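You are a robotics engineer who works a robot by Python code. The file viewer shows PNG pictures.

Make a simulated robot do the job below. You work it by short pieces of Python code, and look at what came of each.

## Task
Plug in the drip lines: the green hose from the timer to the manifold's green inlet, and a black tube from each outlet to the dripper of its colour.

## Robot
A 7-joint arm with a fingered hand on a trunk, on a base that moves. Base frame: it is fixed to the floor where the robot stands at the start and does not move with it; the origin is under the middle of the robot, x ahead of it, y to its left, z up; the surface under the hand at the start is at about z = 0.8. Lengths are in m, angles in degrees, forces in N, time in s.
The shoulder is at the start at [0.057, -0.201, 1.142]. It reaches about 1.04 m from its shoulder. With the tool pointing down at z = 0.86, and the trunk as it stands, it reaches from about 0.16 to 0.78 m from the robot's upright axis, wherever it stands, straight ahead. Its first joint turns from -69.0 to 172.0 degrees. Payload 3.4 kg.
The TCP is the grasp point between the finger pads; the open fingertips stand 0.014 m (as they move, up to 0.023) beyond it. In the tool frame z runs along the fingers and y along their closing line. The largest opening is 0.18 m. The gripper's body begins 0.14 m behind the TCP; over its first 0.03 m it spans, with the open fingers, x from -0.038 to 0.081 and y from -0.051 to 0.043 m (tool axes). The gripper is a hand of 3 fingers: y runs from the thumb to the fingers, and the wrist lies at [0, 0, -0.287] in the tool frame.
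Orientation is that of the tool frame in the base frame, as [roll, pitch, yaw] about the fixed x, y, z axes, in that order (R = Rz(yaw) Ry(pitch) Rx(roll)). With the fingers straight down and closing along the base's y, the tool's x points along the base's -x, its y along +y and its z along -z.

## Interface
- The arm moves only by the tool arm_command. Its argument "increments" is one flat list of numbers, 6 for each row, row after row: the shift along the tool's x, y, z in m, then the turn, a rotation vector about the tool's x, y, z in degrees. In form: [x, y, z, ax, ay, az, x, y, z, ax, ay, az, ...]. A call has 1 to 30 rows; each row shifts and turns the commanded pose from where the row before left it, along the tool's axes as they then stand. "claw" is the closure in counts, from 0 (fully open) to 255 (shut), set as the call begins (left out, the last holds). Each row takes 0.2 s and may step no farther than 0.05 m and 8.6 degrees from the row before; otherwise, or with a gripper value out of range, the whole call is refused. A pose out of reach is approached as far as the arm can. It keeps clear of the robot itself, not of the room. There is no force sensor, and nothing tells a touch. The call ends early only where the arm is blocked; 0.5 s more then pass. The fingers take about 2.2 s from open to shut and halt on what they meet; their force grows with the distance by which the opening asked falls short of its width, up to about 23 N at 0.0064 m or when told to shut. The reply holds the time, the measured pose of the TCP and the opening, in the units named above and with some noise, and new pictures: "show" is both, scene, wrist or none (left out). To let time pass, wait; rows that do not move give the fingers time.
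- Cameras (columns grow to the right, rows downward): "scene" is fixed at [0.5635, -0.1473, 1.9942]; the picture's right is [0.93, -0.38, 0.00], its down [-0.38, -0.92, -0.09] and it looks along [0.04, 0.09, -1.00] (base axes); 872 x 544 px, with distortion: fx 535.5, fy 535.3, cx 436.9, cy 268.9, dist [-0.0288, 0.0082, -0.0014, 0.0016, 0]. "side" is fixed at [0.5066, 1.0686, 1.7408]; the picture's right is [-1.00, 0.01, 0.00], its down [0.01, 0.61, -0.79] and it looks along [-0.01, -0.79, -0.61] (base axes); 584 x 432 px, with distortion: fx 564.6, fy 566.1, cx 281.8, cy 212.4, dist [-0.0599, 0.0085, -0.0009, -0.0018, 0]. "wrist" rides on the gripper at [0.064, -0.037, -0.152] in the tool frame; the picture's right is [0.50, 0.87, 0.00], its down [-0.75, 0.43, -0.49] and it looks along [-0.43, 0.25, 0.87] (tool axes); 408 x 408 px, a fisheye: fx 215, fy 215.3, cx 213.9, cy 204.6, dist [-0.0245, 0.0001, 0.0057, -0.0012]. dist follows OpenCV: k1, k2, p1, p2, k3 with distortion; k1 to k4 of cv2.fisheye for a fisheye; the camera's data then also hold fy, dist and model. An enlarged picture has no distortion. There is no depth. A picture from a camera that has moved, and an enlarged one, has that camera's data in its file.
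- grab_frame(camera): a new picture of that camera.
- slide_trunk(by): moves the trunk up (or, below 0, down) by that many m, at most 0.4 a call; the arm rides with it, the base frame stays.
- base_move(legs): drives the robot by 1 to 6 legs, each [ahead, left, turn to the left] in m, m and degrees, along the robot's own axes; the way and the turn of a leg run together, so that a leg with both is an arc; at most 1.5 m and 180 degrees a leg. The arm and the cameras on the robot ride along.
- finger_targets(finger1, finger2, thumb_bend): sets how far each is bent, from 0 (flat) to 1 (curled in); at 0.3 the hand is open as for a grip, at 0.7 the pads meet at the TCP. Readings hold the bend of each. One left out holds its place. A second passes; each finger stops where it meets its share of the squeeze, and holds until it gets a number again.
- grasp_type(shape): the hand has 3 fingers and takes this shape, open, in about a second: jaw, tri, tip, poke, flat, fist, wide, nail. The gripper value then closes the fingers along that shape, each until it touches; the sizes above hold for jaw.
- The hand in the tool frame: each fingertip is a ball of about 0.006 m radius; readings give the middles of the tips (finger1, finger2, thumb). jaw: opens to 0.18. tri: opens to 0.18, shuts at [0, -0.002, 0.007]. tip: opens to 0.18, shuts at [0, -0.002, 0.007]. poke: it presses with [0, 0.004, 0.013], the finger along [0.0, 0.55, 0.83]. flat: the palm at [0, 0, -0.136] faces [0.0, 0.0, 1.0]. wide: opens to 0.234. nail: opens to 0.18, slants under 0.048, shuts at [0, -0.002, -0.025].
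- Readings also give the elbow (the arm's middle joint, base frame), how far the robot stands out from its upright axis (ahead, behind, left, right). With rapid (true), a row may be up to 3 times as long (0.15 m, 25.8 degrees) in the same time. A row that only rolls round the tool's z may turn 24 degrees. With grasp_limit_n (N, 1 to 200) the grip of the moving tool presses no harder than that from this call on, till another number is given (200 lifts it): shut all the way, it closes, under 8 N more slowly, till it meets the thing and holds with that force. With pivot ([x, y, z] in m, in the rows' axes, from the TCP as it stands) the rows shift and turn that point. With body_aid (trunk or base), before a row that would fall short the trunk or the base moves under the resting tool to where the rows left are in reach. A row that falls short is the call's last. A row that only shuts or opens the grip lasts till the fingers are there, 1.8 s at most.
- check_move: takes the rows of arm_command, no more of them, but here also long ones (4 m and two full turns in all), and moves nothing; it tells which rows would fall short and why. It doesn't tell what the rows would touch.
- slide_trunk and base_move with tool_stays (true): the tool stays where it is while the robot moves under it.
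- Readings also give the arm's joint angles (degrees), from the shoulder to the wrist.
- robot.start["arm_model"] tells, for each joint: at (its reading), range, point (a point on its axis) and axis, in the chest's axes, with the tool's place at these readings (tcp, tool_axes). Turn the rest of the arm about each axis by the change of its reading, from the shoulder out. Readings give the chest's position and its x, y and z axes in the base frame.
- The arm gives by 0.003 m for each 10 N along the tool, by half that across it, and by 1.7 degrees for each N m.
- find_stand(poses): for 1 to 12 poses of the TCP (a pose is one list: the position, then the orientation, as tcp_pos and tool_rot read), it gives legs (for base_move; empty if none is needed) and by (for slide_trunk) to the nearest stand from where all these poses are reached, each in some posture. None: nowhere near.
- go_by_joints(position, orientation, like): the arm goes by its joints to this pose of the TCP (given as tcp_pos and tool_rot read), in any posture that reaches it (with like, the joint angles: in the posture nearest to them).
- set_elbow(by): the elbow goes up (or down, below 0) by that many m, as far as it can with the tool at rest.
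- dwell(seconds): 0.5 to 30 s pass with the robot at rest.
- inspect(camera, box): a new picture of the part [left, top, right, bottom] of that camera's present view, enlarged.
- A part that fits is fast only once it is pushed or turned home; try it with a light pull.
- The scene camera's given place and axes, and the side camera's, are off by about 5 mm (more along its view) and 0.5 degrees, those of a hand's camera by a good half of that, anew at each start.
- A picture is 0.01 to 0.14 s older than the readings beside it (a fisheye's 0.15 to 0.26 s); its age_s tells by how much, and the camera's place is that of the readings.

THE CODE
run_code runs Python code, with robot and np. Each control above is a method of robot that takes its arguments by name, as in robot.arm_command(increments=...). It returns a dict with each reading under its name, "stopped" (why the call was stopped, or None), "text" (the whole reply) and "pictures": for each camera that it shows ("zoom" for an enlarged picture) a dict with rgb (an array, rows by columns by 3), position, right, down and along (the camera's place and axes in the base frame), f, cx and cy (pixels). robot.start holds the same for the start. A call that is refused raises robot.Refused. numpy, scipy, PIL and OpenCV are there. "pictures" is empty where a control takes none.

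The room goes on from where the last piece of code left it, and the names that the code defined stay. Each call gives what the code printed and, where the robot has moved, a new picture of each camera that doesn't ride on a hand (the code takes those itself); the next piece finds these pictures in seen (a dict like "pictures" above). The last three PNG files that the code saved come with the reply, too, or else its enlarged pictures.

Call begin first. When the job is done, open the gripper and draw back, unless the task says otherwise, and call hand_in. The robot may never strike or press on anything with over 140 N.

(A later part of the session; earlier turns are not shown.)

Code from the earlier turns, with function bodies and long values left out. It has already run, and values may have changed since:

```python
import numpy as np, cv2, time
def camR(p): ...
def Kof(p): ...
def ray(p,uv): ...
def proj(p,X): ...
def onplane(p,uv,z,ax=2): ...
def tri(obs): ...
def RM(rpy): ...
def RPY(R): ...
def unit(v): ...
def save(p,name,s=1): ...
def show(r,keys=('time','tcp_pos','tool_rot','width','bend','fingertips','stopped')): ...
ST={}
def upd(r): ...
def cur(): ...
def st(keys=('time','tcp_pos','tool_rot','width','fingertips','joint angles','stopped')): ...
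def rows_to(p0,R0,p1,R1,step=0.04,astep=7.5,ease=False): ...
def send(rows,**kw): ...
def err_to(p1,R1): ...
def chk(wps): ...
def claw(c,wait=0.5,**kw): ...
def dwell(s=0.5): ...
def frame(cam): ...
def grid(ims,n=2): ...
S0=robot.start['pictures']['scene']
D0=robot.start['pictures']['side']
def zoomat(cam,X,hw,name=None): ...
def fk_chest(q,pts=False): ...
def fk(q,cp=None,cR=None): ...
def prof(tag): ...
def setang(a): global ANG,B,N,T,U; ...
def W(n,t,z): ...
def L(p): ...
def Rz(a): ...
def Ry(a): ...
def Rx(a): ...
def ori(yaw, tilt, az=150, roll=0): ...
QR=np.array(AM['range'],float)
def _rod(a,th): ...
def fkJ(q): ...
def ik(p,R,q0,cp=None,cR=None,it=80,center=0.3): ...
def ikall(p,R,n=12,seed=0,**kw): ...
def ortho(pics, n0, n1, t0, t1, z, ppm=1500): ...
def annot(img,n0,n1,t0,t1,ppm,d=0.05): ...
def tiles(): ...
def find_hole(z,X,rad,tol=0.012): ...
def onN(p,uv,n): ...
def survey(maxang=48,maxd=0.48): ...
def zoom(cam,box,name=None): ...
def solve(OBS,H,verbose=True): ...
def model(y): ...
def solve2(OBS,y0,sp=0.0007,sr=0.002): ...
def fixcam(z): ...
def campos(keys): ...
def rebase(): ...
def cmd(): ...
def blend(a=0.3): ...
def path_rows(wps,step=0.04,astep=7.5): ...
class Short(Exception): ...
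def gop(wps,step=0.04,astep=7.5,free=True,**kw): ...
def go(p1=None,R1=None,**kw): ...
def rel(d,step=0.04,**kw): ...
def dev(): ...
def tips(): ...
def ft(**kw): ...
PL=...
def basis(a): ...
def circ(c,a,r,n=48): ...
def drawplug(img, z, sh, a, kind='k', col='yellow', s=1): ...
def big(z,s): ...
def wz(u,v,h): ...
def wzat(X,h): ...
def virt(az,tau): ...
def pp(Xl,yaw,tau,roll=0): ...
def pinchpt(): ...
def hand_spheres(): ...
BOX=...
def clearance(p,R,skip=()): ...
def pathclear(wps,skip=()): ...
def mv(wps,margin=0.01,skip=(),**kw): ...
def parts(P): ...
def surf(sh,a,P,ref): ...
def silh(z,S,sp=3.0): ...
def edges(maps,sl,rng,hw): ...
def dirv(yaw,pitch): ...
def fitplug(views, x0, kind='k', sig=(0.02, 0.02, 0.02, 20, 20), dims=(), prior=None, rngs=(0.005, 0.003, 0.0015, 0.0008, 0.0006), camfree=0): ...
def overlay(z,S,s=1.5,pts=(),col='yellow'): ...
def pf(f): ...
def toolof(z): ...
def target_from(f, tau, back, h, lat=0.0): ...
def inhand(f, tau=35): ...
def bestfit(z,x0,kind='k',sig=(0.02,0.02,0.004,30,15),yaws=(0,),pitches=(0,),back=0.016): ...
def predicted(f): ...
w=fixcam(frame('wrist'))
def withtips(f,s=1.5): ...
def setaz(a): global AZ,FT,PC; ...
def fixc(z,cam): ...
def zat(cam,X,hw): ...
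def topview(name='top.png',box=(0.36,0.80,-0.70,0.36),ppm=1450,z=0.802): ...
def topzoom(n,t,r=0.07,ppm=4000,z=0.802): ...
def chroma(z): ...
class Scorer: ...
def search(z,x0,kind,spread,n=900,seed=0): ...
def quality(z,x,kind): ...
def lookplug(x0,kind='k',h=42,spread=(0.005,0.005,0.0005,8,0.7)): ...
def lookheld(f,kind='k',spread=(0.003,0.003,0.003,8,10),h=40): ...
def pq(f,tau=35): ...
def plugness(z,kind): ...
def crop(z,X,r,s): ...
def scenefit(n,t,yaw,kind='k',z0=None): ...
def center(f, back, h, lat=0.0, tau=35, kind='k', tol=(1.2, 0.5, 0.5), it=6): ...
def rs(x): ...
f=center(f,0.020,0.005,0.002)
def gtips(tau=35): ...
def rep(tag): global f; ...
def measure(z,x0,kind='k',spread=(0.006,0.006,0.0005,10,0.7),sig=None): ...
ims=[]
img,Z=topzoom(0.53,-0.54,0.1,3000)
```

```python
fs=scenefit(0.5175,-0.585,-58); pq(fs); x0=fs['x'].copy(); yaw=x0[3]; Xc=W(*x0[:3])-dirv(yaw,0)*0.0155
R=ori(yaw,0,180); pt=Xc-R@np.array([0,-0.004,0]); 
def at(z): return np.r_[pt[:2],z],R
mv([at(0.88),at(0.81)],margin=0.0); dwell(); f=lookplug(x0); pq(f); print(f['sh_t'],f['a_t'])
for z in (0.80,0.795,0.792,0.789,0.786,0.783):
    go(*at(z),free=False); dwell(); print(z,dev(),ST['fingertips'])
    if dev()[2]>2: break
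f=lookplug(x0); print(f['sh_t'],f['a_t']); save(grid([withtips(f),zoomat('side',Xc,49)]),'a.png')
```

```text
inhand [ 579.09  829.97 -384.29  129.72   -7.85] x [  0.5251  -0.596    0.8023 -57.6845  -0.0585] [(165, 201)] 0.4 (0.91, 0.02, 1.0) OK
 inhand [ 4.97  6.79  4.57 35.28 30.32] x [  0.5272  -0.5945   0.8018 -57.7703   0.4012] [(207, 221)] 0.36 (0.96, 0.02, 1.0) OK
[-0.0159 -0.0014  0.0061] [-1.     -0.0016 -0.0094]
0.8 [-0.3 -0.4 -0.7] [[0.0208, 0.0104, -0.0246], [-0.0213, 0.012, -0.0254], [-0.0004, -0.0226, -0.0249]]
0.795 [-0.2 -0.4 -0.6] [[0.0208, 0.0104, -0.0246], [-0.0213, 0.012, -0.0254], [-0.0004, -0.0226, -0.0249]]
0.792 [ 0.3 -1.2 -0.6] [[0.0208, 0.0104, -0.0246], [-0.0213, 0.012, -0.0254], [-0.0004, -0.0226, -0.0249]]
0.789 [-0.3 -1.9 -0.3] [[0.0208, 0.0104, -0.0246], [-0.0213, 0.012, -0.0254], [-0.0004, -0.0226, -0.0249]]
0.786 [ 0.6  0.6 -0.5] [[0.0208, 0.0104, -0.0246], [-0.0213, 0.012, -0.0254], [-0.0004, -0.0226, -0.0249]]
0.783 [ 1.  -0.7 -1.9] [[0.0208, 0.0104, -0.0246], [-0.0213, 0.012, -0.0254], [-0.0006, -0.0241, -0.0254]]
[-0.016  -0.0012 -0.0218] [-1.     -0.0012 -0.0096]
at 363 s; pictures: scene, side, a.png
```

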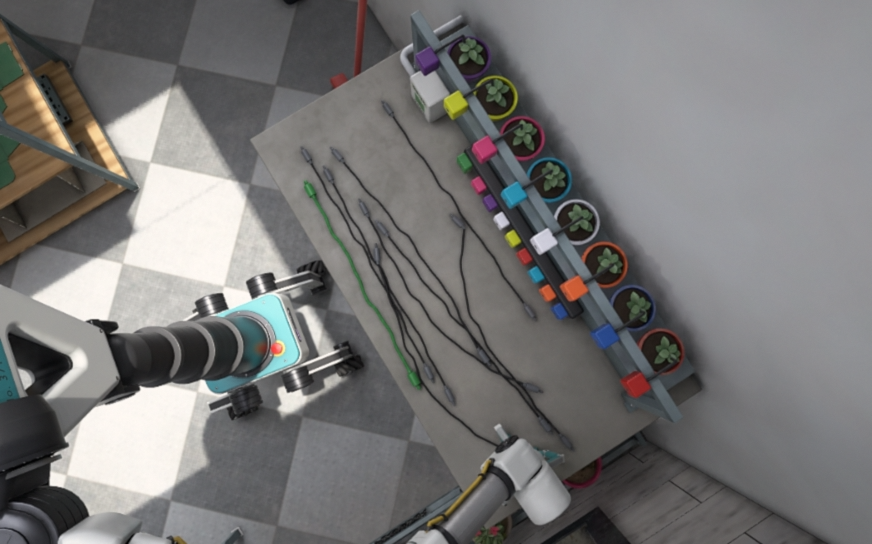

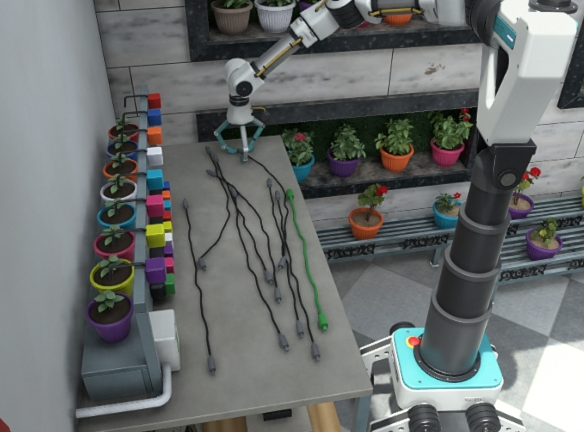

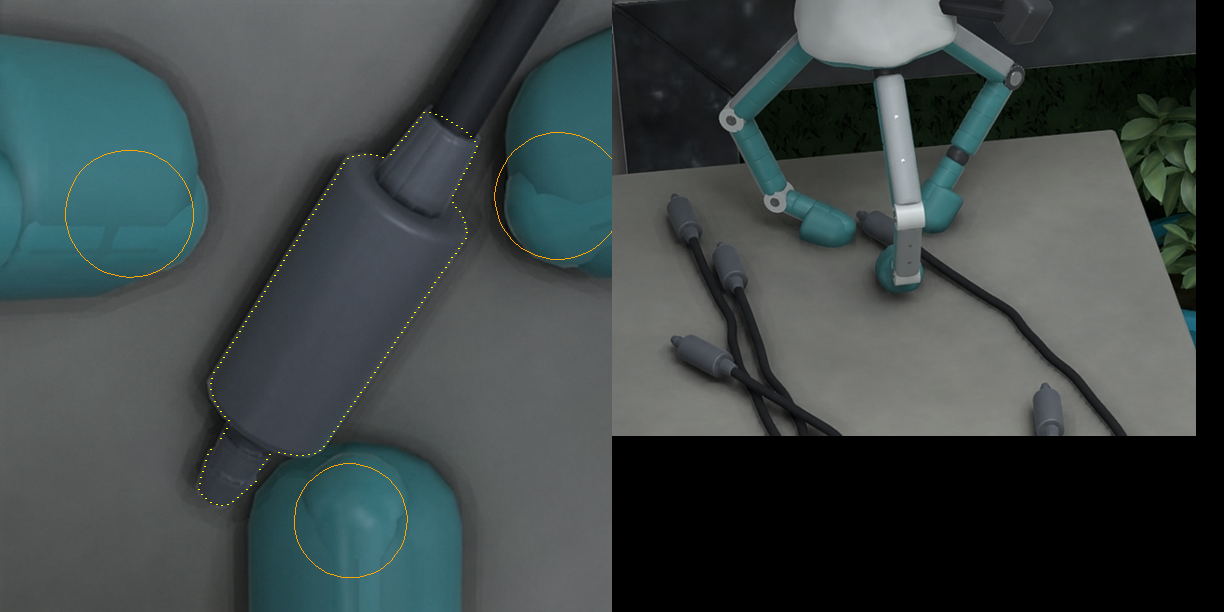

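```python
ims=[]
def rep2(tag):
    global f
    f=lookheld(f,spread=(0.003,0.003,0.002,8,4),h=48); a=f['a_t']; print(tag,ST['time'],ST['fingertips'],ST['width'],dev(),(f['sh_t']*1000).round(1),a.round(3),f['ok']); ims.append(withtips(f,1.1))
PC=np.array([0,0,-0.022])
go(*at(0.782),free=False); claw(255,grasp_limit_n=5); rep2('shut5')
rel([0,0,0.016],step=0.008,free=False); dwell(); rep2('lift')
claw(255,grasp_limit_n=200,wait=1); rep2('firm')
rel([0,0,0.02],step=0.008,free=False); dwell(); rep2('lift2')
save(grid(ims,2),'a.png'); zoomat('side',pinchpt(),49,'b.png');
```

```text
shut5 365.1 [[0.0108, 0.0074, -0.0262], [-0.0115, 0.0062, -0.0259], [-0.0005, -0.0141, -0.0256]] 0.0168 [ 0.5 -1.4  0.6] [-15.   -2.  -23.1] [-1.     0.016 -0.008] True
lift 366.6 [[0.0108, 0.0074, -0.0262], [-0.0115, 0.0062, -0.0259], [0.0002, -0.0134, -0.0252]] 0.0164 [-0.4 -0.1 -0.9] [-15.6  -1.9 -21.9] [-1.     0.012 -0.006] True
firm 368.4 [[0.0058, 0.0054, -0.0286], [-0.0064, 0.0063, -0.0282], [-0.0003, -0.0131, -0.0268]] 0.0139 [-0.4 -0.  -1. ] [-15.5  -2.1 -24.6] [-1.     0.005 -0.023] True
lift2 370.0 [[0.0061, 0.0053, -0.0274], [-0.0058, 0.0053, -0.0266], [-0.0004, -0.0142, -0.0272]] 0.0138 [ 0.8 -0.5 -0.2] [-15.6  -3.  -24.1] [-1.    -0.006  0.005] True
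at 370 s; pictures: scene, side, a.png, b.png
```

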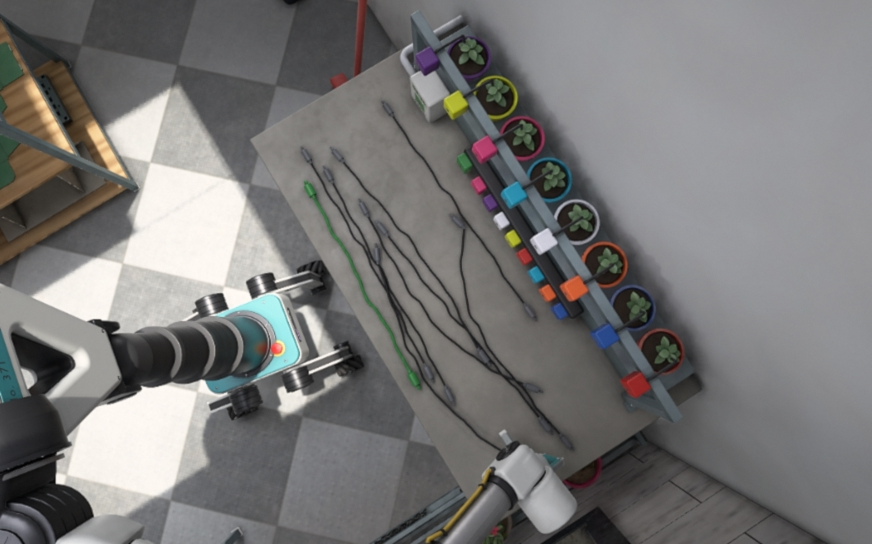

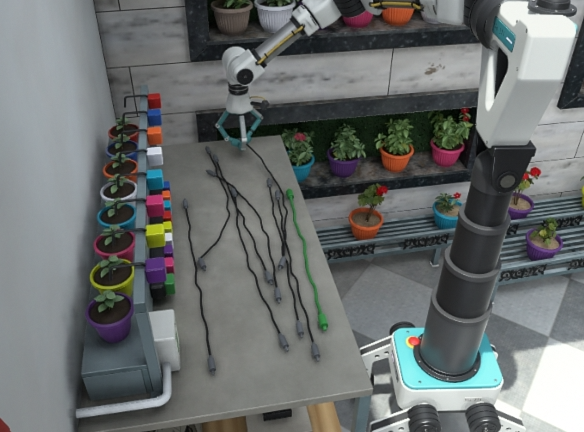

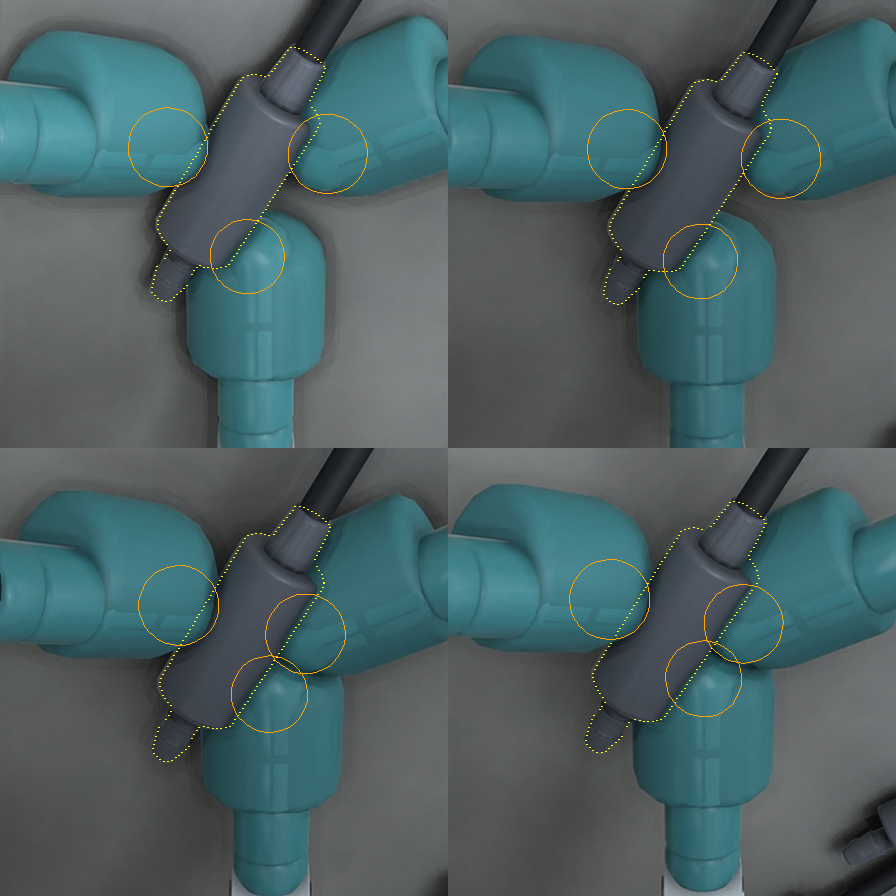

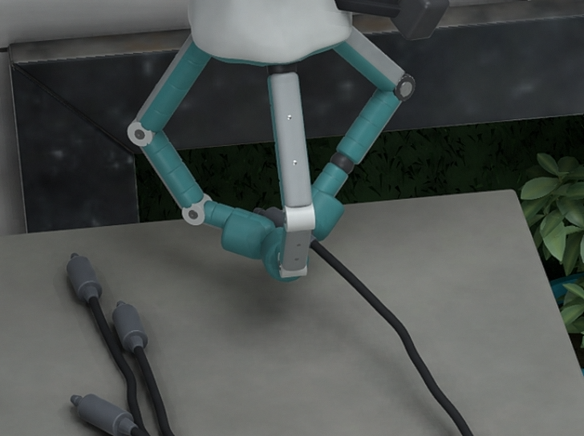

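```python
def npose(n,t,z,yaw,az=180):
    R=ori(yaw,0,az); return W(n,t,z)-R@np.array([0,-0.003,-0.023]),R
mv([npose(0.52,-0.66,0.84,-80),npose(0.51,-0.745,0.825,-90)],step=0.02,margin=0.0)
mv(npose(0.51,-0.745,0.802,-90),step=0.008,margin=-0.03); dwell()
claw(185); print(ST['fingertips']); rel([0,0,0.08],step=0.02); dwell(1)
w=fixcam(frame('wrist')); save(w,'a.png',2); zoomat('side',W(0.51,-0.72,0.8),60,'b.png')
```

```text
would fall short: row 2 (row 2: the arm is stretched; short by 0.077 m and 9.0 degrees; the last pose is in reach with the trunk moved by -0.15 m; with body_aid the robot looks for a place from which the rows are in reach)
fingertips at the last pose, as now bent (base frame): [[0.637, -0.64, 0.829], [0.639, -0.652, 0.829], [0.619, -0.649, 0.829]]
Traceback (most recent call last):
  File "code53", line 4, in <module>
    mv([npose(0.52,-0.66,0.84,-80),npose(0.51,-0.745,0.825,-90)],step=0.02,margin=0.0)
    ~~^^^^^^^^^^^^^^^^^^^^^^^^^^^^^^^^^^^^^^^^^^^^^^^^^^^^^^^^^^^^^^^^^^^^^^^^^^^^^^^^
Short
at 370 s; pictures: scene, side
```

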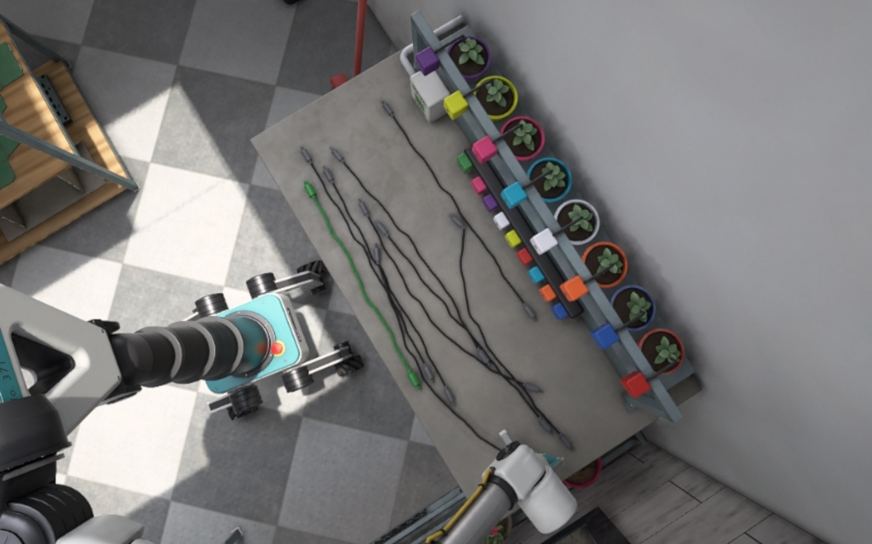

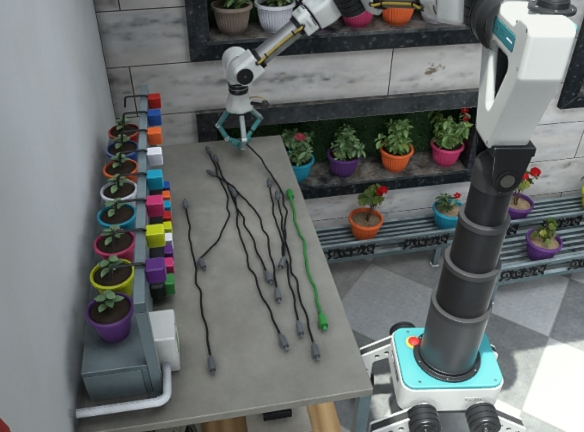

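```python
print('bench',L(onplane(S0,(400,520),0.3)),L(onplane(S0,(460,490),0.3)),tri([(S0,(484,530)),(D0,(297,140))]))
def dpose(Xl,yaw,tau,az=270,roll=0):
    R=ori(yaw,tau,az,roll); return W(*Xl)-R@np.array([0,0,0.007]),R
PS={'place':npose(0.47,-0.745,0.802,-90),'Dg':dpose((0.47,-0.745,0.79),-90,60),'Dg30':dpose((0.47,-0.745,0.79),-90,60,30),'A':npose(0.66,-0.34,0.802,-90),'Mblue':dpose((0.73,-0.366,0.842),0,72),'Mpink':dpose((0.73,-0.04,0.842),0,72),'timer':dpose((0.73,0.186,0.842),0,72),'Dp':dpose((0.73,0.176,1.033),0,85),'Dm':dpose((0.73,-0.2,1.033),0,85),'Dr':dpose((0.73,-0.525,1.033),0,85),'dang':dpose((0.33,-0.3,0.7),0,0),'dangL':dpose((0.33,0.0,0.7),0,0)}
print(list(PS))
q0=np.array([60,25,-90,80,30,-60,-80.])
for bx,by,hd in [(0,0,0),(0,-0.15,0),(0,0.15,10),(-0.08,0,10)]:
    for dz in (0.0,0.1,0.2):
        s=dz/0.22; cp_=Rz(hd)@np.array([0.041-0.037*s,0,1.144+dz])+[bx,by,0]; cR_=Rz(hd)@Ry(7.3-7*s); m=[]
        for p,R in PS.values():
            q,e,P=ik(p,R,q0,cp_,cR_,it=50); mm=np.minimum(q-QR[:,0],QR[:,1]-q); mm[3]=min(mm[3],q[3]-30); m.append('%d(j%d)'%(mm.min(),mm.argmin()+1) if e<0.002 else 'X%d'%(100*e))
        print(bx,by,hd,dz,m)
```

```text
bench [ 0.1083 -0.7006  0.3   ] [ 0.3124 -0.7219  0.3   ] (array([ 0.4595, -0.6213,  0.7584]), array([0.0234, 0.0234]))
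['place', 'Dg', 'Dg30', 'A', 'Mblue', 'Mpink', 'timer', 'Dp', 'Dm', 'Dr', 'dang', 'dangL']
0 0 0 0.0 ['27(j6)', '17(j6)', '4(j7)', '28(j6)', '42(j4)', '42(j4)', '11(j2)', '13(j2)', '25(j4)', '50(j4)', '0(j4)', '8(j4)']
0 0 0 0.1 ['15(j4)', '25(j6)', '9(j7)', '30(j6)', '54(j4)', '40(j2)', '8(j2)', '13(j2)', '37(j4)', '50(j4)', '13(j4)', '20(j4)']
0 0 0 0.2 ['X3', '24(j4)', '11(j7)', '8(j4)', '30(j4)', '33(j4)', 'X1', '11(j2)', '52(j4)', '36(j4)', '29(j4)', '32(j6)']
0 -0.15 0 0.0 ['27(j6)', '2(j6)', '9(j6)', '28(j6)', '41(j4)', '21(j2)', 'X24', 'X17', '35(j4)', '36(j4)', '3(j4)', '19(j2)']
0 -0.15 0 0.1 ['34(j6)', '9(j6)', '16(j6)', '29(j6)', '56(j4)', '18(j2)', 'X39', 'X20', '43(j2)', '49(j4)', '16(j4)', '20(j2)']
0 -0.15 0 0.2 ['32(j4)', '20(j6)', '19(j7)', '-3(j4)', '33(j4)', '7(j4)', 'X50', 'X34', '40(j2)', '47(j4)', '32(j4)', '20(j2)']
0 0.15 10 0.0 ['X5', '41(j6)', 'X1', '27(j6)', '53(j4)', '26(j4)', '34(j6)', '26(j6)', '21(j4)', 'X12', '4(j4)', 'X10']
0 0.15 10 0.1 ['X10', '36(j4)', '4(j7)', '32(j6)', '45(j4)', '42(j4)', '40(j2)', '37(j6)', '33(j4)', '25(j5)', '16(j4)', '5(j4)']
0 0.15 10 0.2 ['X12', '7(j4)', '8(j7)', '16(j4)', '26(j4)', '51(j4)', '35(j2)', '41(j2)', '48(j4)', '20(j4)', '31(j4)', '21(j4)']
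-0.08 0 10 0.0 ['3(j4)', '22(j6)', '1(j7)', '26(j6)', '52(j4)', '48(j4)', '21(j2)', '24(j2)', '33(j4)', '50(j4)', '8(j4)', '12(j4)']
-0.08 0 10 0.1 ['X2', '31(j6)', '7(j7)', '11(j4)', '43(j4)', '46(j2)', '15(j2)', '22(j2)', '45(j4)', '39(j4)', '20(j4)', '25(j4)']
-0.08 0 10 0.2 ['X7', '7(j4)', '7(j7)', 'X3', '18(j4)', '24(j4)', 'X4', '18(j2)', '52(j4)', '24(j4)', '35(j4)', '37(j6)']
at 370 s; pictures: none, as the robot has not moved
```

```python
upd(robot.slide_trunk(by=-0.11,tool_stays=True)); st(); print(dev(),ST['chest position']); rebase()
mv([npose(0.50,-0.66,0.84,-80),npose(0.48,-0.745,0.825,-90)],step=0.02,margin=0.0)
mv(npose(0.48,-0.745,0.802,-90),step=0.008,margin=-0.03); dwell()
claw(185); print(ST['fingertips']); rel([0,0,0.08],step=0.02); dwell(1)
w=fixcam(frame('wrist')); save(w,'a.png',2); zoomat('side',W(0.48,-0.72,0.8),60,'b.png');
```

```text
{'time': 372.3, 'tcp_pos': [0.6119, -0.4836, 0.818], 'tool_rot': [-180.0, -0.1, 132.2], 'width': 0.0137, 'fingertips': [[0.0061, 0.0053, -0.0274], [-0.0058, 0.0053, -0.0266], [-0.0004, -0.0142, -0.0272]], 'joint angles': [96.9, 54.7, -121.7, 78.3, 98.9, -63.9, -21.4], 'stopped': None}
[ 0.4 -0.1 -0. ] [0.0132, -0.0067, 1.2547]
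[[0.0271, 0.0158, -0.0227], [-0.0264, 0.0165, -0.0231], [0.0003, -0.0315, -0.0227]]
at 384 s; pictures: scene, side, a.png, b.png
```

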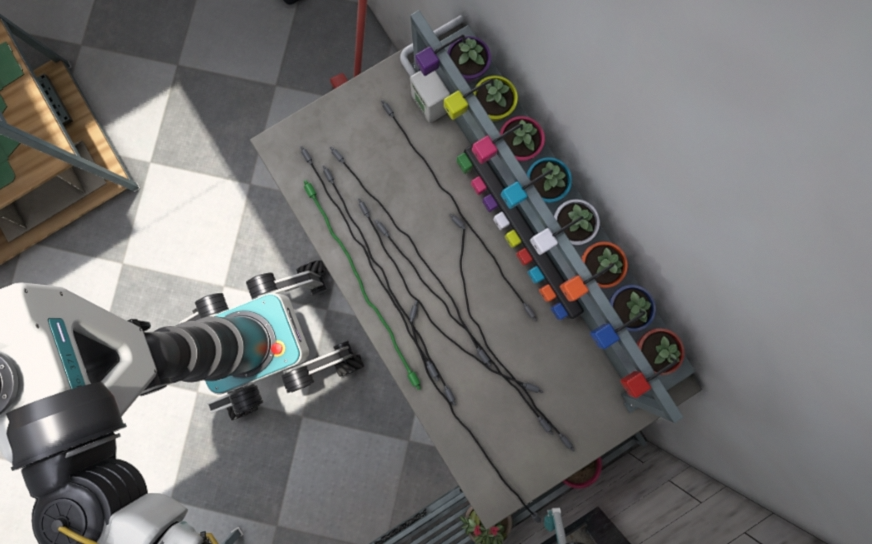

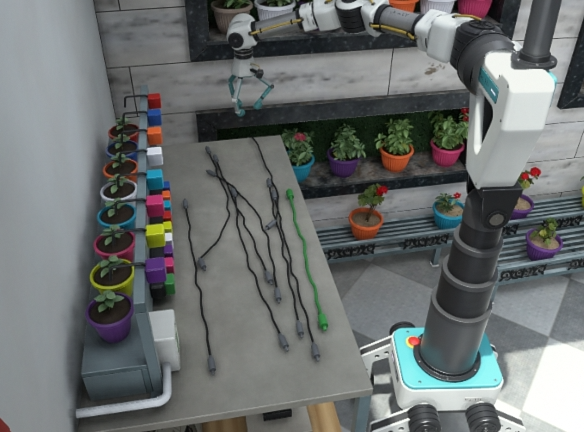

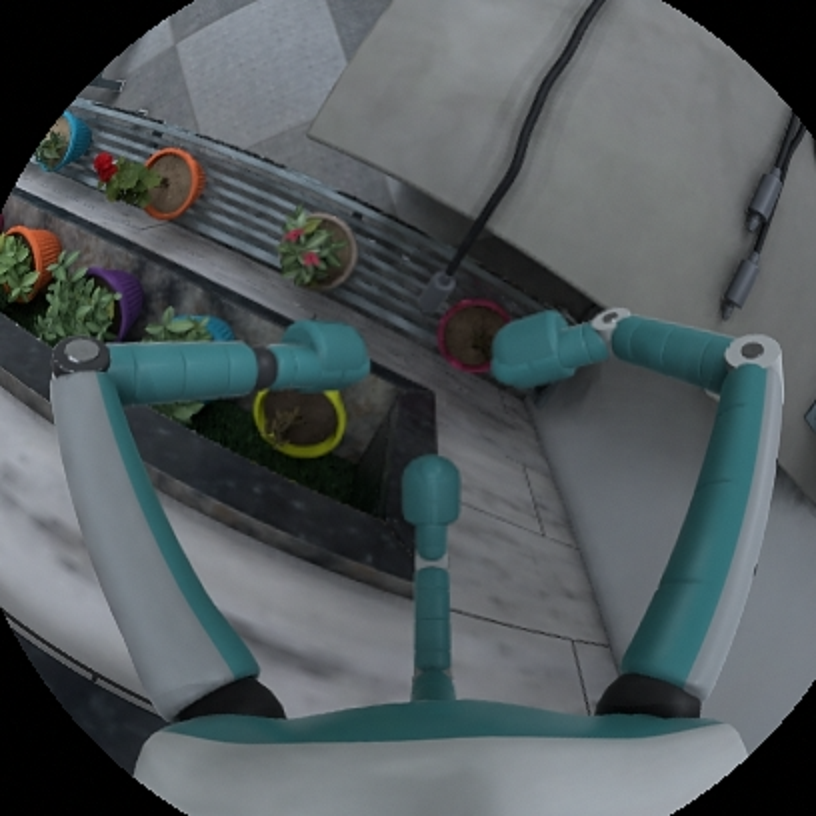

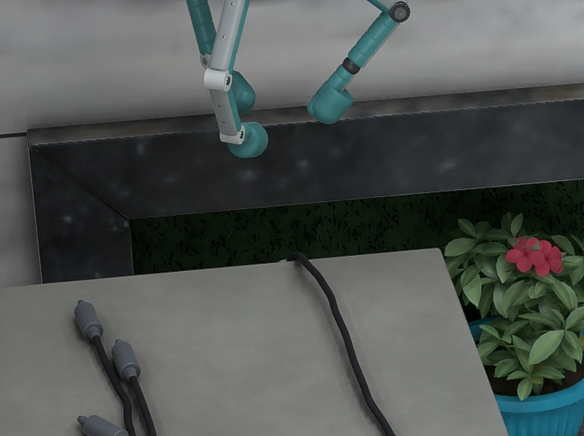

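```python
Xg=W(0.48,-0.735,0.775); V=[wzat(Xg,36)]
upd(robot.grasp_type(shape='jaw')); claw(150)
mv(dpose((0.48,-0.70,0.87),-90,30,240)); dwell(); V.append(wzat(Xg,36))
mv(dpose((0.48,-0.69,0.84),-90,45,270),margin=0.0); dwell(); V.append(wzat(Xg,36)); st()
save(grid([big(v,1.5) for v in V]+[big(frame('wrist'),1.5)]),'a.png')
```

```text
{'time': 393.2, 'tcp_pos': [0.592, -0.5931, 0.8469], 'tool_rot': [-135.0, 0.1, -170.5], 'width': 0.0734, 'fingertips': [[0.0375, 0.0214, 0.0081], [-0.0378, 0.0219, 0.0067], [0.0, -0.043, 0.0072]], 'joint angles': [90.3, 58.0, -124.4, 94.3, 46.7, -82.2, -46.1], 'stopped': None}
at 393 s; pictures: scene, side, a.png
```

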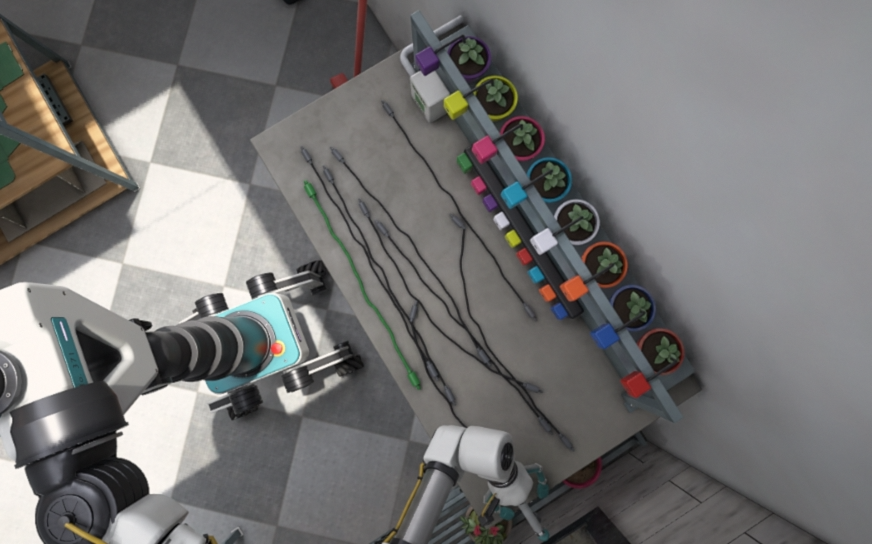

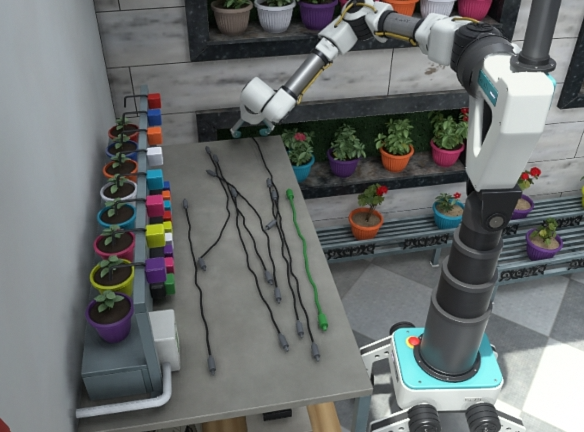

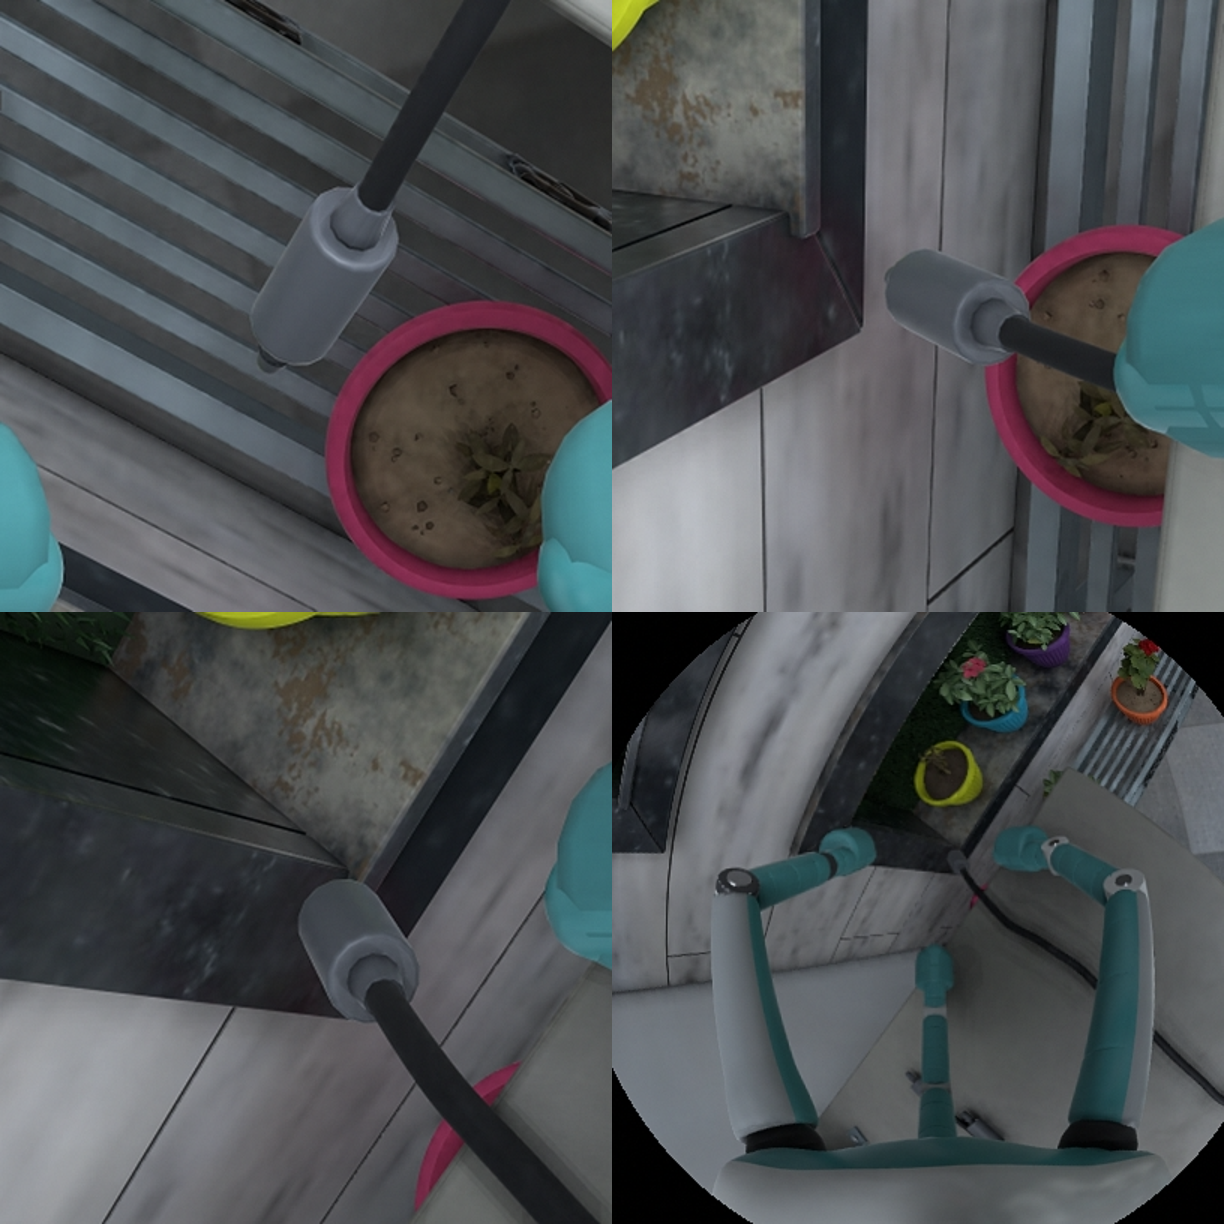

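```python
lib13=r'''
class EV:
    def __init__(s,z,kind):
        s.z=z;s.R=camR(z);s.p=np.array(z['position'],float);s.f=z['f'];s.c=np.array([z['cx'],z['cy']]);im=z['rgb'].astype(np.float32)
        lg=np.log(im+12);Y=lg.mean(2);ch=np.dstack([Y,(lg[...,2]-lg[...,1])*1.6,(lg[...,1]-lg[...,0])*1.2]);s.G={}
        for sg in (1.0,2.5):
            b=cv2.GaussianBlur(ch,(0,0),sg);gx=cv2.Sobel(b,cv2.CV_32F,1,0)/8*sg*2.5;gy=cv2.Sobel(b,cv2.CV_32F,0,1)/8*sg*2.5
            s.G[sg]=np.dstack([(gx*gx).sum(2),(gx*gy).sum(2),(gy*gy).sum(2)])
        c1,c2,m=chroma(z);teal=cv2.morphologyEx(((c1>0.30)&(c2>-0.17)&(c2<0.25)).astype(np.uint8),cv2.MORPH_OPEN,np.ones((3,3),np.uint8))
        s.teal=teal>0;s.bad=cv2.dilate(teal,np.ones((5,5),np.uint8))>0
        if kind=='g': s.col=np.clip((np.minimum(c1,-c2)-0.05)/0.25,0,1)
        else:
            p1,p2,_=z.get('pch',(0.06,0.105,0)); s.col=np.exp(-0.5*(((c1-p1)/0.05)**2+((c2-p2)/0.035)**2))*np.clip((m-38)/10,0,1)
        s.dark=np.clip((75-m)/20,0,1) if kind=='k' else s.col
        s.H,s.W=Y.shape
    def uv(s,X): c=(X-s.p)@s.R.T; return c[...,:2]/c[...,2:]*s.f+s.c
    def look(s,A,uv):
        u=np.clip(uv[...,0],0,s.W-1.001);v=np.clip(uv[...,1],0,s.H-1.001);i=u.astype(int);j=v.astype(int)
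        if A.dtype==bool: return A[np.round(v).astype(int),np.round(u).astype(int)]
        a=u-i;b=v-j
        if A.ndim==3: a=a[...,None];b=b[...,None]
        return A[j,i]*(1-a)*(1-b)+A[j,i+1]*a*(1-b)+A[j+1,i]*(1-a)*b+A[j+1,i+1]*a*b
def dirs(Y): y=np.radians(Y[:,3]);p=np.radians(Y[:,4]);return np.c_[np.cos(y)*np.cos(p),np.sin(y)*np.cos(p),np.sin(p)]@B.T
def model_pts(v,SH,A,P):
    # edge points, tangents, weights for a batch of poses
    R,Lb,Ln,rn,Lr,rr=[P[k] for k in('R','Lb','Ln','rn','Lr','rr')]
    w=v.p-(SH-A*Lb/2);w/=np.linalg.norm(w,axis=1)[:,None];ca=np.sum(w*A,1);e2=np.cross(A,w);sa=np.linalg.norm(e2,axis=1)+1e-9;e2/=sa[:,None];e1=np.cross(e2,A)
    E=[];one=np.ones(len(A));front=ca>0;cot=np.abs(ca)/sa
    def add(x,r,ph,ring,wt): E.append((x,r*np.cos(ph),r*np.sin(ph),ring,ph,wt*one))
    def clear_of_body(x,r1,r2,face): # point beyond a face, seen past the body
        d=np.abs(x-face); return np.hypot(r1+d/np.maximum(cot,1e-6),r2)>R+0.0004
    for x in np.linspace(-Lb+0.002,-0.002,12):
        for ph in (np.pi/2,-np.pi/2): add(x,R,ph,0,np.clip(sa*1.3,0.15,1))
    for ph in np.linspace(0,2*np.pi,24,endpoint=False):
        near=np.cos(ph)>-0.01; hid=(np.abs(np.sin(ph))*R<rr+0.0006)&(np.cos(ph)<0); hidn=(np.abs(np.sin(ph))*R<rn+0.0006)&(np.cos(ph)<0)
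        add(-Lb+0.0003,R-0.0002,ph,1,np.where(front,1.0*near,0.35 if near else (0.0 if hid else 1.0))*(0.3 if abs(np.sin(ph))*R<rr and near else 1 if True else 1)**(np.abs(ca)<0.2))
        add(-0.0003,R-0.0002,ph,1,np.where(front,0.35 if near else (0.0 if hidn else 1.0),1.0*near))
    for x,r in ((0.002,rn*0.9),(0.0045,rn*0.92),(0.0075,rn),(0.009,rn*0.88),(0.0107,rn*0.74)):
        x=x*Ln/0.0116
        for ph in (np.pi/2,-np.pi/2): add(x,r,ph,0,1.0*(front|clear_of_body(x,0,r,0)))
    for ph in (-0.9,-0.3,0.3,0.9):
        r=rn*0.66; add(Ln,r,ph,1,1.0*(~front)*clear_of_body(Ln,r*np.cos(ph),r*np.sin(ph),0)); add(Ln,r,ph+np.pi,1,1.0*front)
    for x,r in ((-Lb-Lr*0.3,rr*0.94),(-Lb-Lr*0.6,rr*0.88),(-Lb-Lr*0.9,rr*0.82)):
        for ph in (np.pi/2,-np.pi/2): add(x,r,ph,0,np.where(clear_of_body(x,0,r,-Lb),1.0,0.3*(~front)))
    for ph in (-0.9,-0.3,0.3,0.9): add(-Lb-Lr,rr*0.78,ph,1,1.0*(~front|clear_of_body(-Lb-Lr,rr*.78*np.cos(ph),rr*.78*np.sin(ph),-Lb)))
    x,a1,a2,ring,ph=[np.array([e[i] for e in E],float) for i in range(5)];wt=np.array([e[5] for e in E]).T
    X=SH[:,None]+A[:,None]*x[None,:,None]+e1[:,None]*a1[None,:,None]+e2[:,None]*a2[None,:,None]
    Tn=A[:,None]*(1-ring)[None,:,None]+(e2[:,None]*np.cos(ph)[None,:,None]-e1[:,None]*np.sin(ph)[None,:,None])*ring[None,:,None]
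    xi=np.repeat(np.linspace(-Lb+0.003,-0.003,6),5);pi_=np.tile([-0.95,-0.45,0,0.45,0.95],6)
    I=SH[:,None]+A[:,None]*xi[None,:,None]+R*(e1[:,None]*np.cos(pi_)[None,:,None]+e2[:,None]*np.sin(pi_)[None,:,None])
    return X,Tn,wt,I
def vscore(v,SH,A,P,sg,detail=False):
    X,Tn,wt,I=model_pts(v,SH,A,P);u=v.uv(X);t=v.uv(X+Tn*0.0005)-u;t/=np.linalg.norm(t,axis=-1,keepdims=True)+1e-9
    G=v.look(v.G[sg],u);nx,ny=t[...,1],-t[...,0];gn=np.sqrt(np.maximum(G[...,0]*nx*nx+2*G[...,1]*nx*ny+G[...,2]*ny*ny,0));gt=np.sqrt(np.maximum(G[...,0]+G[...,2]-gn**2,0))
    g=np.maximum(gn-gt,0);e=g/(g+0.10);ins=(u[...,0]>1)&(u[...,0]<v.W-2)&(u[...,1]>1)&(u[...,1]<v.H-2)
    bad=v.look(v.bad,u)|~ins;e=np.where(bad,0.33,e);es=(e*wt).sum(1)/wt.sum(1)
    ui=v.uv(I);tb=v.look(v.teal,ui);cs=np.where(tb,0.5,v.look(v.col,ui)).mean(1)
    if detail: return round(float(es[0]),2),round(float(cs[0]),2),round(float(((~bad)*wt).sum()/wt.sum()),2)
    return es+0.45*cs
def efit(views,x0,spread,kind='k',n=3000,seed=0,pw=0.004,offs=None):
    P=PL[kind];Vs=[v if isinstance(v,EV) else EV(v,kind) for v in views];rg=np.random.default_rng(seed);hb=P['Lb']/2
    a0,u0,v0=basis(dirv(x0[3],x0[4]))
    if abs(a0[2])<0.95: u0=unit(np.cross(U,a0)); v0=np.cross(a0,u0)
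    c0=W(*x0[:3])-a0*hb;sp=np.array(spread,float)
    def geo(Y):
        Z=Y*sp;A=a0+np.tan(np.radians(np.clip(Z[:,3:4],-75,75)))*u0+np.tan(np.radians(np.clip(Z[:,4:5],-75,75)))*v0;A/=np.linalg.norm(A,axis=1)[:,None];return c0+Z[:,:3]@B.T+A*hb,A
    def val(Y,sg):
        SH,A=geo(Y);return sum(vscore(v,SH,A,P,sg) for v in Vs)/len(Vs)-pw*np.sum(Y**2,1)
    Y=rg.normal(size=(n,5));Y[0]=0;S=val(Y,2.5);cands=[]
    top=Y[np.argsort(-S)[:60]];seeds=[top[0]]
    for y in top[1:]:
        if len(seeds)<5 and min(np.linalg.norm((y-q)*sp/[.003,.003,.003,10,10]) for q in seeds)>1.5: seeds.append(y)
    s0=np.minimum(1,np.array([.003,.003,.003,8,8])/sp)
    for y in seeds:
        m=y.copy();C=np.diag(s0**2)
        for it in range(14):
            sg=2.5 if it<6 else 1.0;Yn=np.vstack([m,rg.multivariate_normal(m,C,140)]);S=val(Yn,sg);E=Yn[np.argsort(-S)[:14]];w=np.log(15)-np.log(np.arange(1,15));w/=w.sum()
            d=E-m;C=0.35*C+0.65*(d.T*w)@d+np.diag((s0*0.01)**2);m=w@E
        cands.append((val(m[None],1.0)[0],m))
    cands.sort(key=lambda c:-c[0]);SH,A=geo(cands[0][1][None]);a=L(A[0])
    x=np.r_[L(SH[0]),np.degrees(np.arctan2(a[1],a[0])),np.degrees(np.arcsin(a[2]))]
    return dict(x=x,sh=SH[0],a=A[0],score=round(float(cands[0][0]),3),q=[vscore(v,SH,A,P,1.0,True) for v in Vs],views=[v.z for v in Vs],kind=kind)
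def eimg(f,s=1.2,pts=()):
    S=surf(f['sh'],f['a'],PL[f['kind']],np.array([0.05,0.13,1.]) if abs(f['a'][2])<0.9 else np.array([1,0.1,0.05])); return [overlay(z,S,s,pts) for z in f['views']]
def ep(f): print(' efit',f['x'].round(4),f['score'],f['q'])
'''
open('lib13.py','w').write(lib13); exec(lib13)
t0=time.time(); f=efit(V,[0.48,-0.745,0.765,-90,-35],(0.008,0.008,0.01,8,12)); ep(f); print(time.time()-t0)
for v in V: ep(efit([v],f['x'],(0.003,0.003,0.003,5,5)))
save(grid(eimg(f),3),'a.png')
```

```text
efit [  0.4808  -0.7414   0.7568 -84.7151 -41.4965] 0.75 [(0.55, 0.84, 1.0), (0.18, 0.53, 1.0), (0.63, 0.62, 1.0)]
5.681595325469971
 efit [  0.4811  -0.7415   0.756  -84.8133 -41.5324] 0.979 [(0.59, 0.86, 1.0)]
 efit [  0.4808  -0.7438   0.752  -84.5592 -40.2871] 0.795 [(0.54, 0.6, 1.0)]
 efit [  0.4812  -0.7432   0.7548 -85.3764 -40.3661] 0.979 [(0.71, 0.61, 1.0)]
at 393 s; pictures: a.png
```

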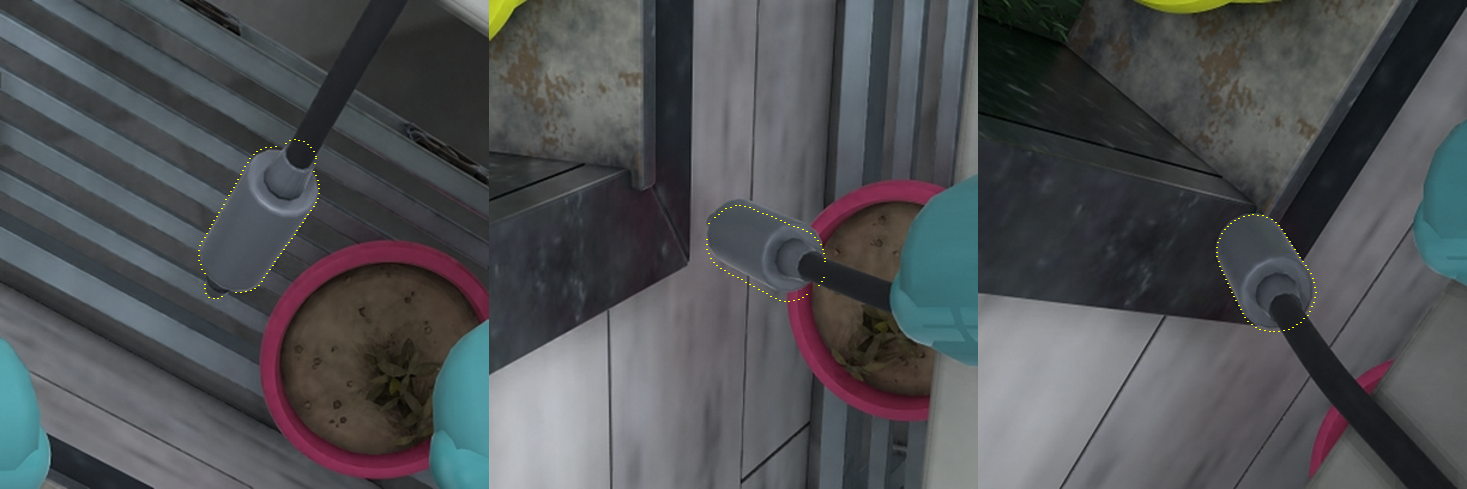

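```python
BOX['table']=((0.379,0.92),(-0.682,0.333),(0.74,0.7955))
def ehand(f):
    p,R=toolof(f['views'][0]); f['sh_t']=R.T@(f['sh']-p); f['a_t']=R.T@f['a']; return f
def elook(x0,spread=(0.003,0.003,0.003,5,5),kind='k',h=38,n=1500):
    z=wzat(W(*x0[:3])-dirv(x0[3],x0[4])*0.012,h); return ehand(efit([z],x0,spread,kind,n=n))
def etext(f): print(' tool: sh',(f['sh_t']*1000).round(1),'a',f['a_t'].round(3),'| x',f['x'].round(4),f['q'],dev())
x0=np.array([0.481,-0.743,0.755,-85,-41]); claw(200)
P=W(*x0[:3])-dirv(*x0[3:])*0.017; R=ori(-85,8,270); up=R@[0,-1,0]
def dp(h): return P+up*0.002-R@np.array([0,0,0.007+h]),R
print(clearance(*dp(0)))
mv([dp(0.09),dp(0.035)],margin=0.003); dwell(); f=elook(x0); etext(f); ims=eimg(f,1.5)
x0=f['x']; P=f['sh']-f['a']*0.017
mv(dp(0.0),margin=0.0,step=0.012); dwell(); f=elook(x0); etext(f); ims+=[withtips({'z':f['views'][0],'geo':[surf(f['sh'],f['a'],PL['k'],U)]})]
save(grid(ims),'a.png')
```

```text
(0.008, 'table', (-0.044, 0.026, -0.022))
 tool: sh [ -2.3 -11.   56.5] a [-0.007 -0.644  0.765] | x [  0.4819  -0.7448   0.7535 -84.5017 -41.9381] [(0.73, 0.82, 1.0)] [ 0.   0.2 -0.5]
 tool: sh [-1.2 -7.8 19.4] a [-0.008 -0.646  0.763] | x [  0.4824  -0.7458   0.7528 -84.4004 -41.8124] [(0.72, 0.79, 1.0)] [-0.1 -1.1 -0.1]
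at 400 s; pictures: scene, side, a.png
```

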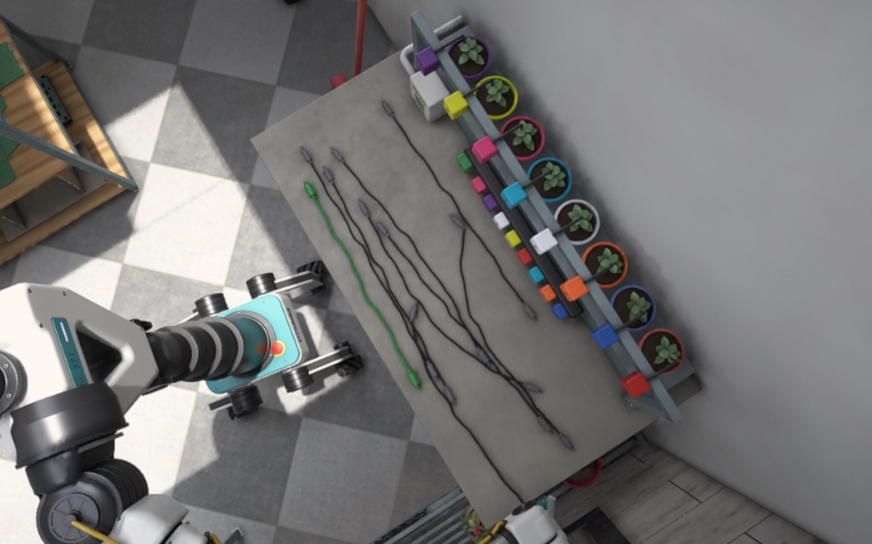

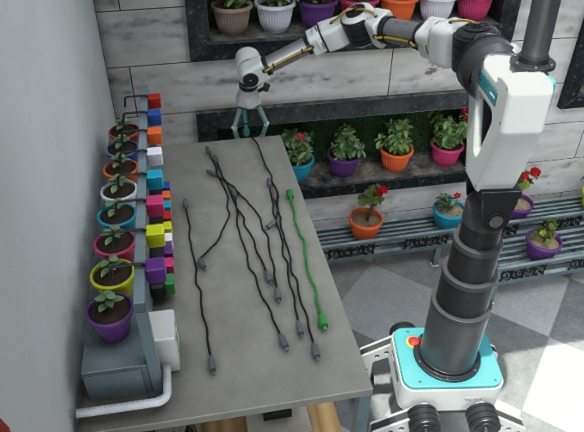

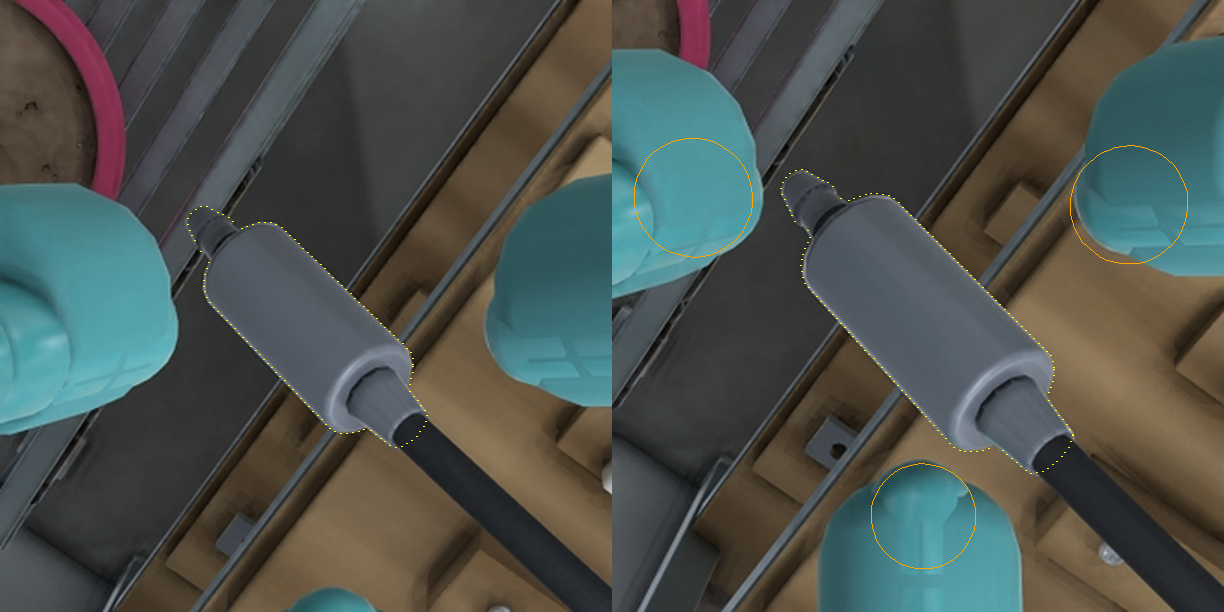

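```python
def eheld(f,spread=(0.002,0.002,0.002,6,6),h=38,n=1500):
    p,R=cur(); z=wzat(p+R@(f['sh_t']-f['a_t']*0.012),h); p,R=toolof(z); a=L(R@f['a_t'])
    return ehand(efit([z],np.r_[L(p+R@f['sh_t']),np.degrees(np.arctan2(a[1],a[0])),np.degrees(np.arcsin(a[2]))],spread,f['kind'],n=n))
def eview(f,s=1.1): return withtips({'z':f['views'][0],'geo':[surf(f['sh'],f['a'],PL[f['kind']],np.array([0.3,0.9,0.2]) if abs(f['a'][2])>0.8 else U)]},s)
ims=[]
claw(255,grasp_limit_n=4); f=eheld(f,(0.003,0.003,0.003,10,14)); etext(f); print(ST['fingertips']); ims.append(eview(f))
claw(255,grasp_limit_n=200,wait=1); f=eheld(f,(0.003,0.003,0.003,8,10)); etext(f); print(ST['fingertips']); ims.append(eview(f))
rel([0,-0.02,0.08],step=0.015); dwell(); f=eheld(f); etext(f); print(ST['fingertips']); ims.append(eview(f))
save(grid(ims,3),'a.png'); zoomat('side',cur()[0],49,'b.png');
```

```text
tool: sh [ 3.5 -6.6 22.6] a [ 0.057 -0.588  0.807] | x [  0.4778  -0.7454   0.7495 -89.6448 -45.8694] [(0.5, 0.51, 0.51)] [-0.2 -1.2 -0.1]
[[0.0138, 0.0076, 0.0064], [-0.0087, 0.006, 0.0071], [-0.0002, -0.0089, 0.0065]]
 tool: sh [ 1.9 -1.7 23.6] a [-0.064 -0.585  0.809] | x [  0.4789  -0.7406   0.7479 -79.6904 -46.0281] [(0.38, 0.5, 0.17)] [-0.2 -1.2 -0. ]
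[[0.0043, 0.0038, 0.0079], [-0.0026, 0.0051, 0.008], [0.0007, -0.001, 0.0047]]
 tool: sh [ 2.4 -0.4 23.7] a [-0.038 -0.581  0.813] | x [  0.4773  -0.7583   0.8274 -81.8307 -46.445 ] [(0.34, 0.5, 0.19)] [-2.5 -0.4 -0.5]
[[0.0043, 0.0038, 0.0079], [-0.0026, 0.0051, 0.008], [0.0007, -0.001, 0.0047]]
at 406 s; pictures: scene, side, a.png, b.png
```

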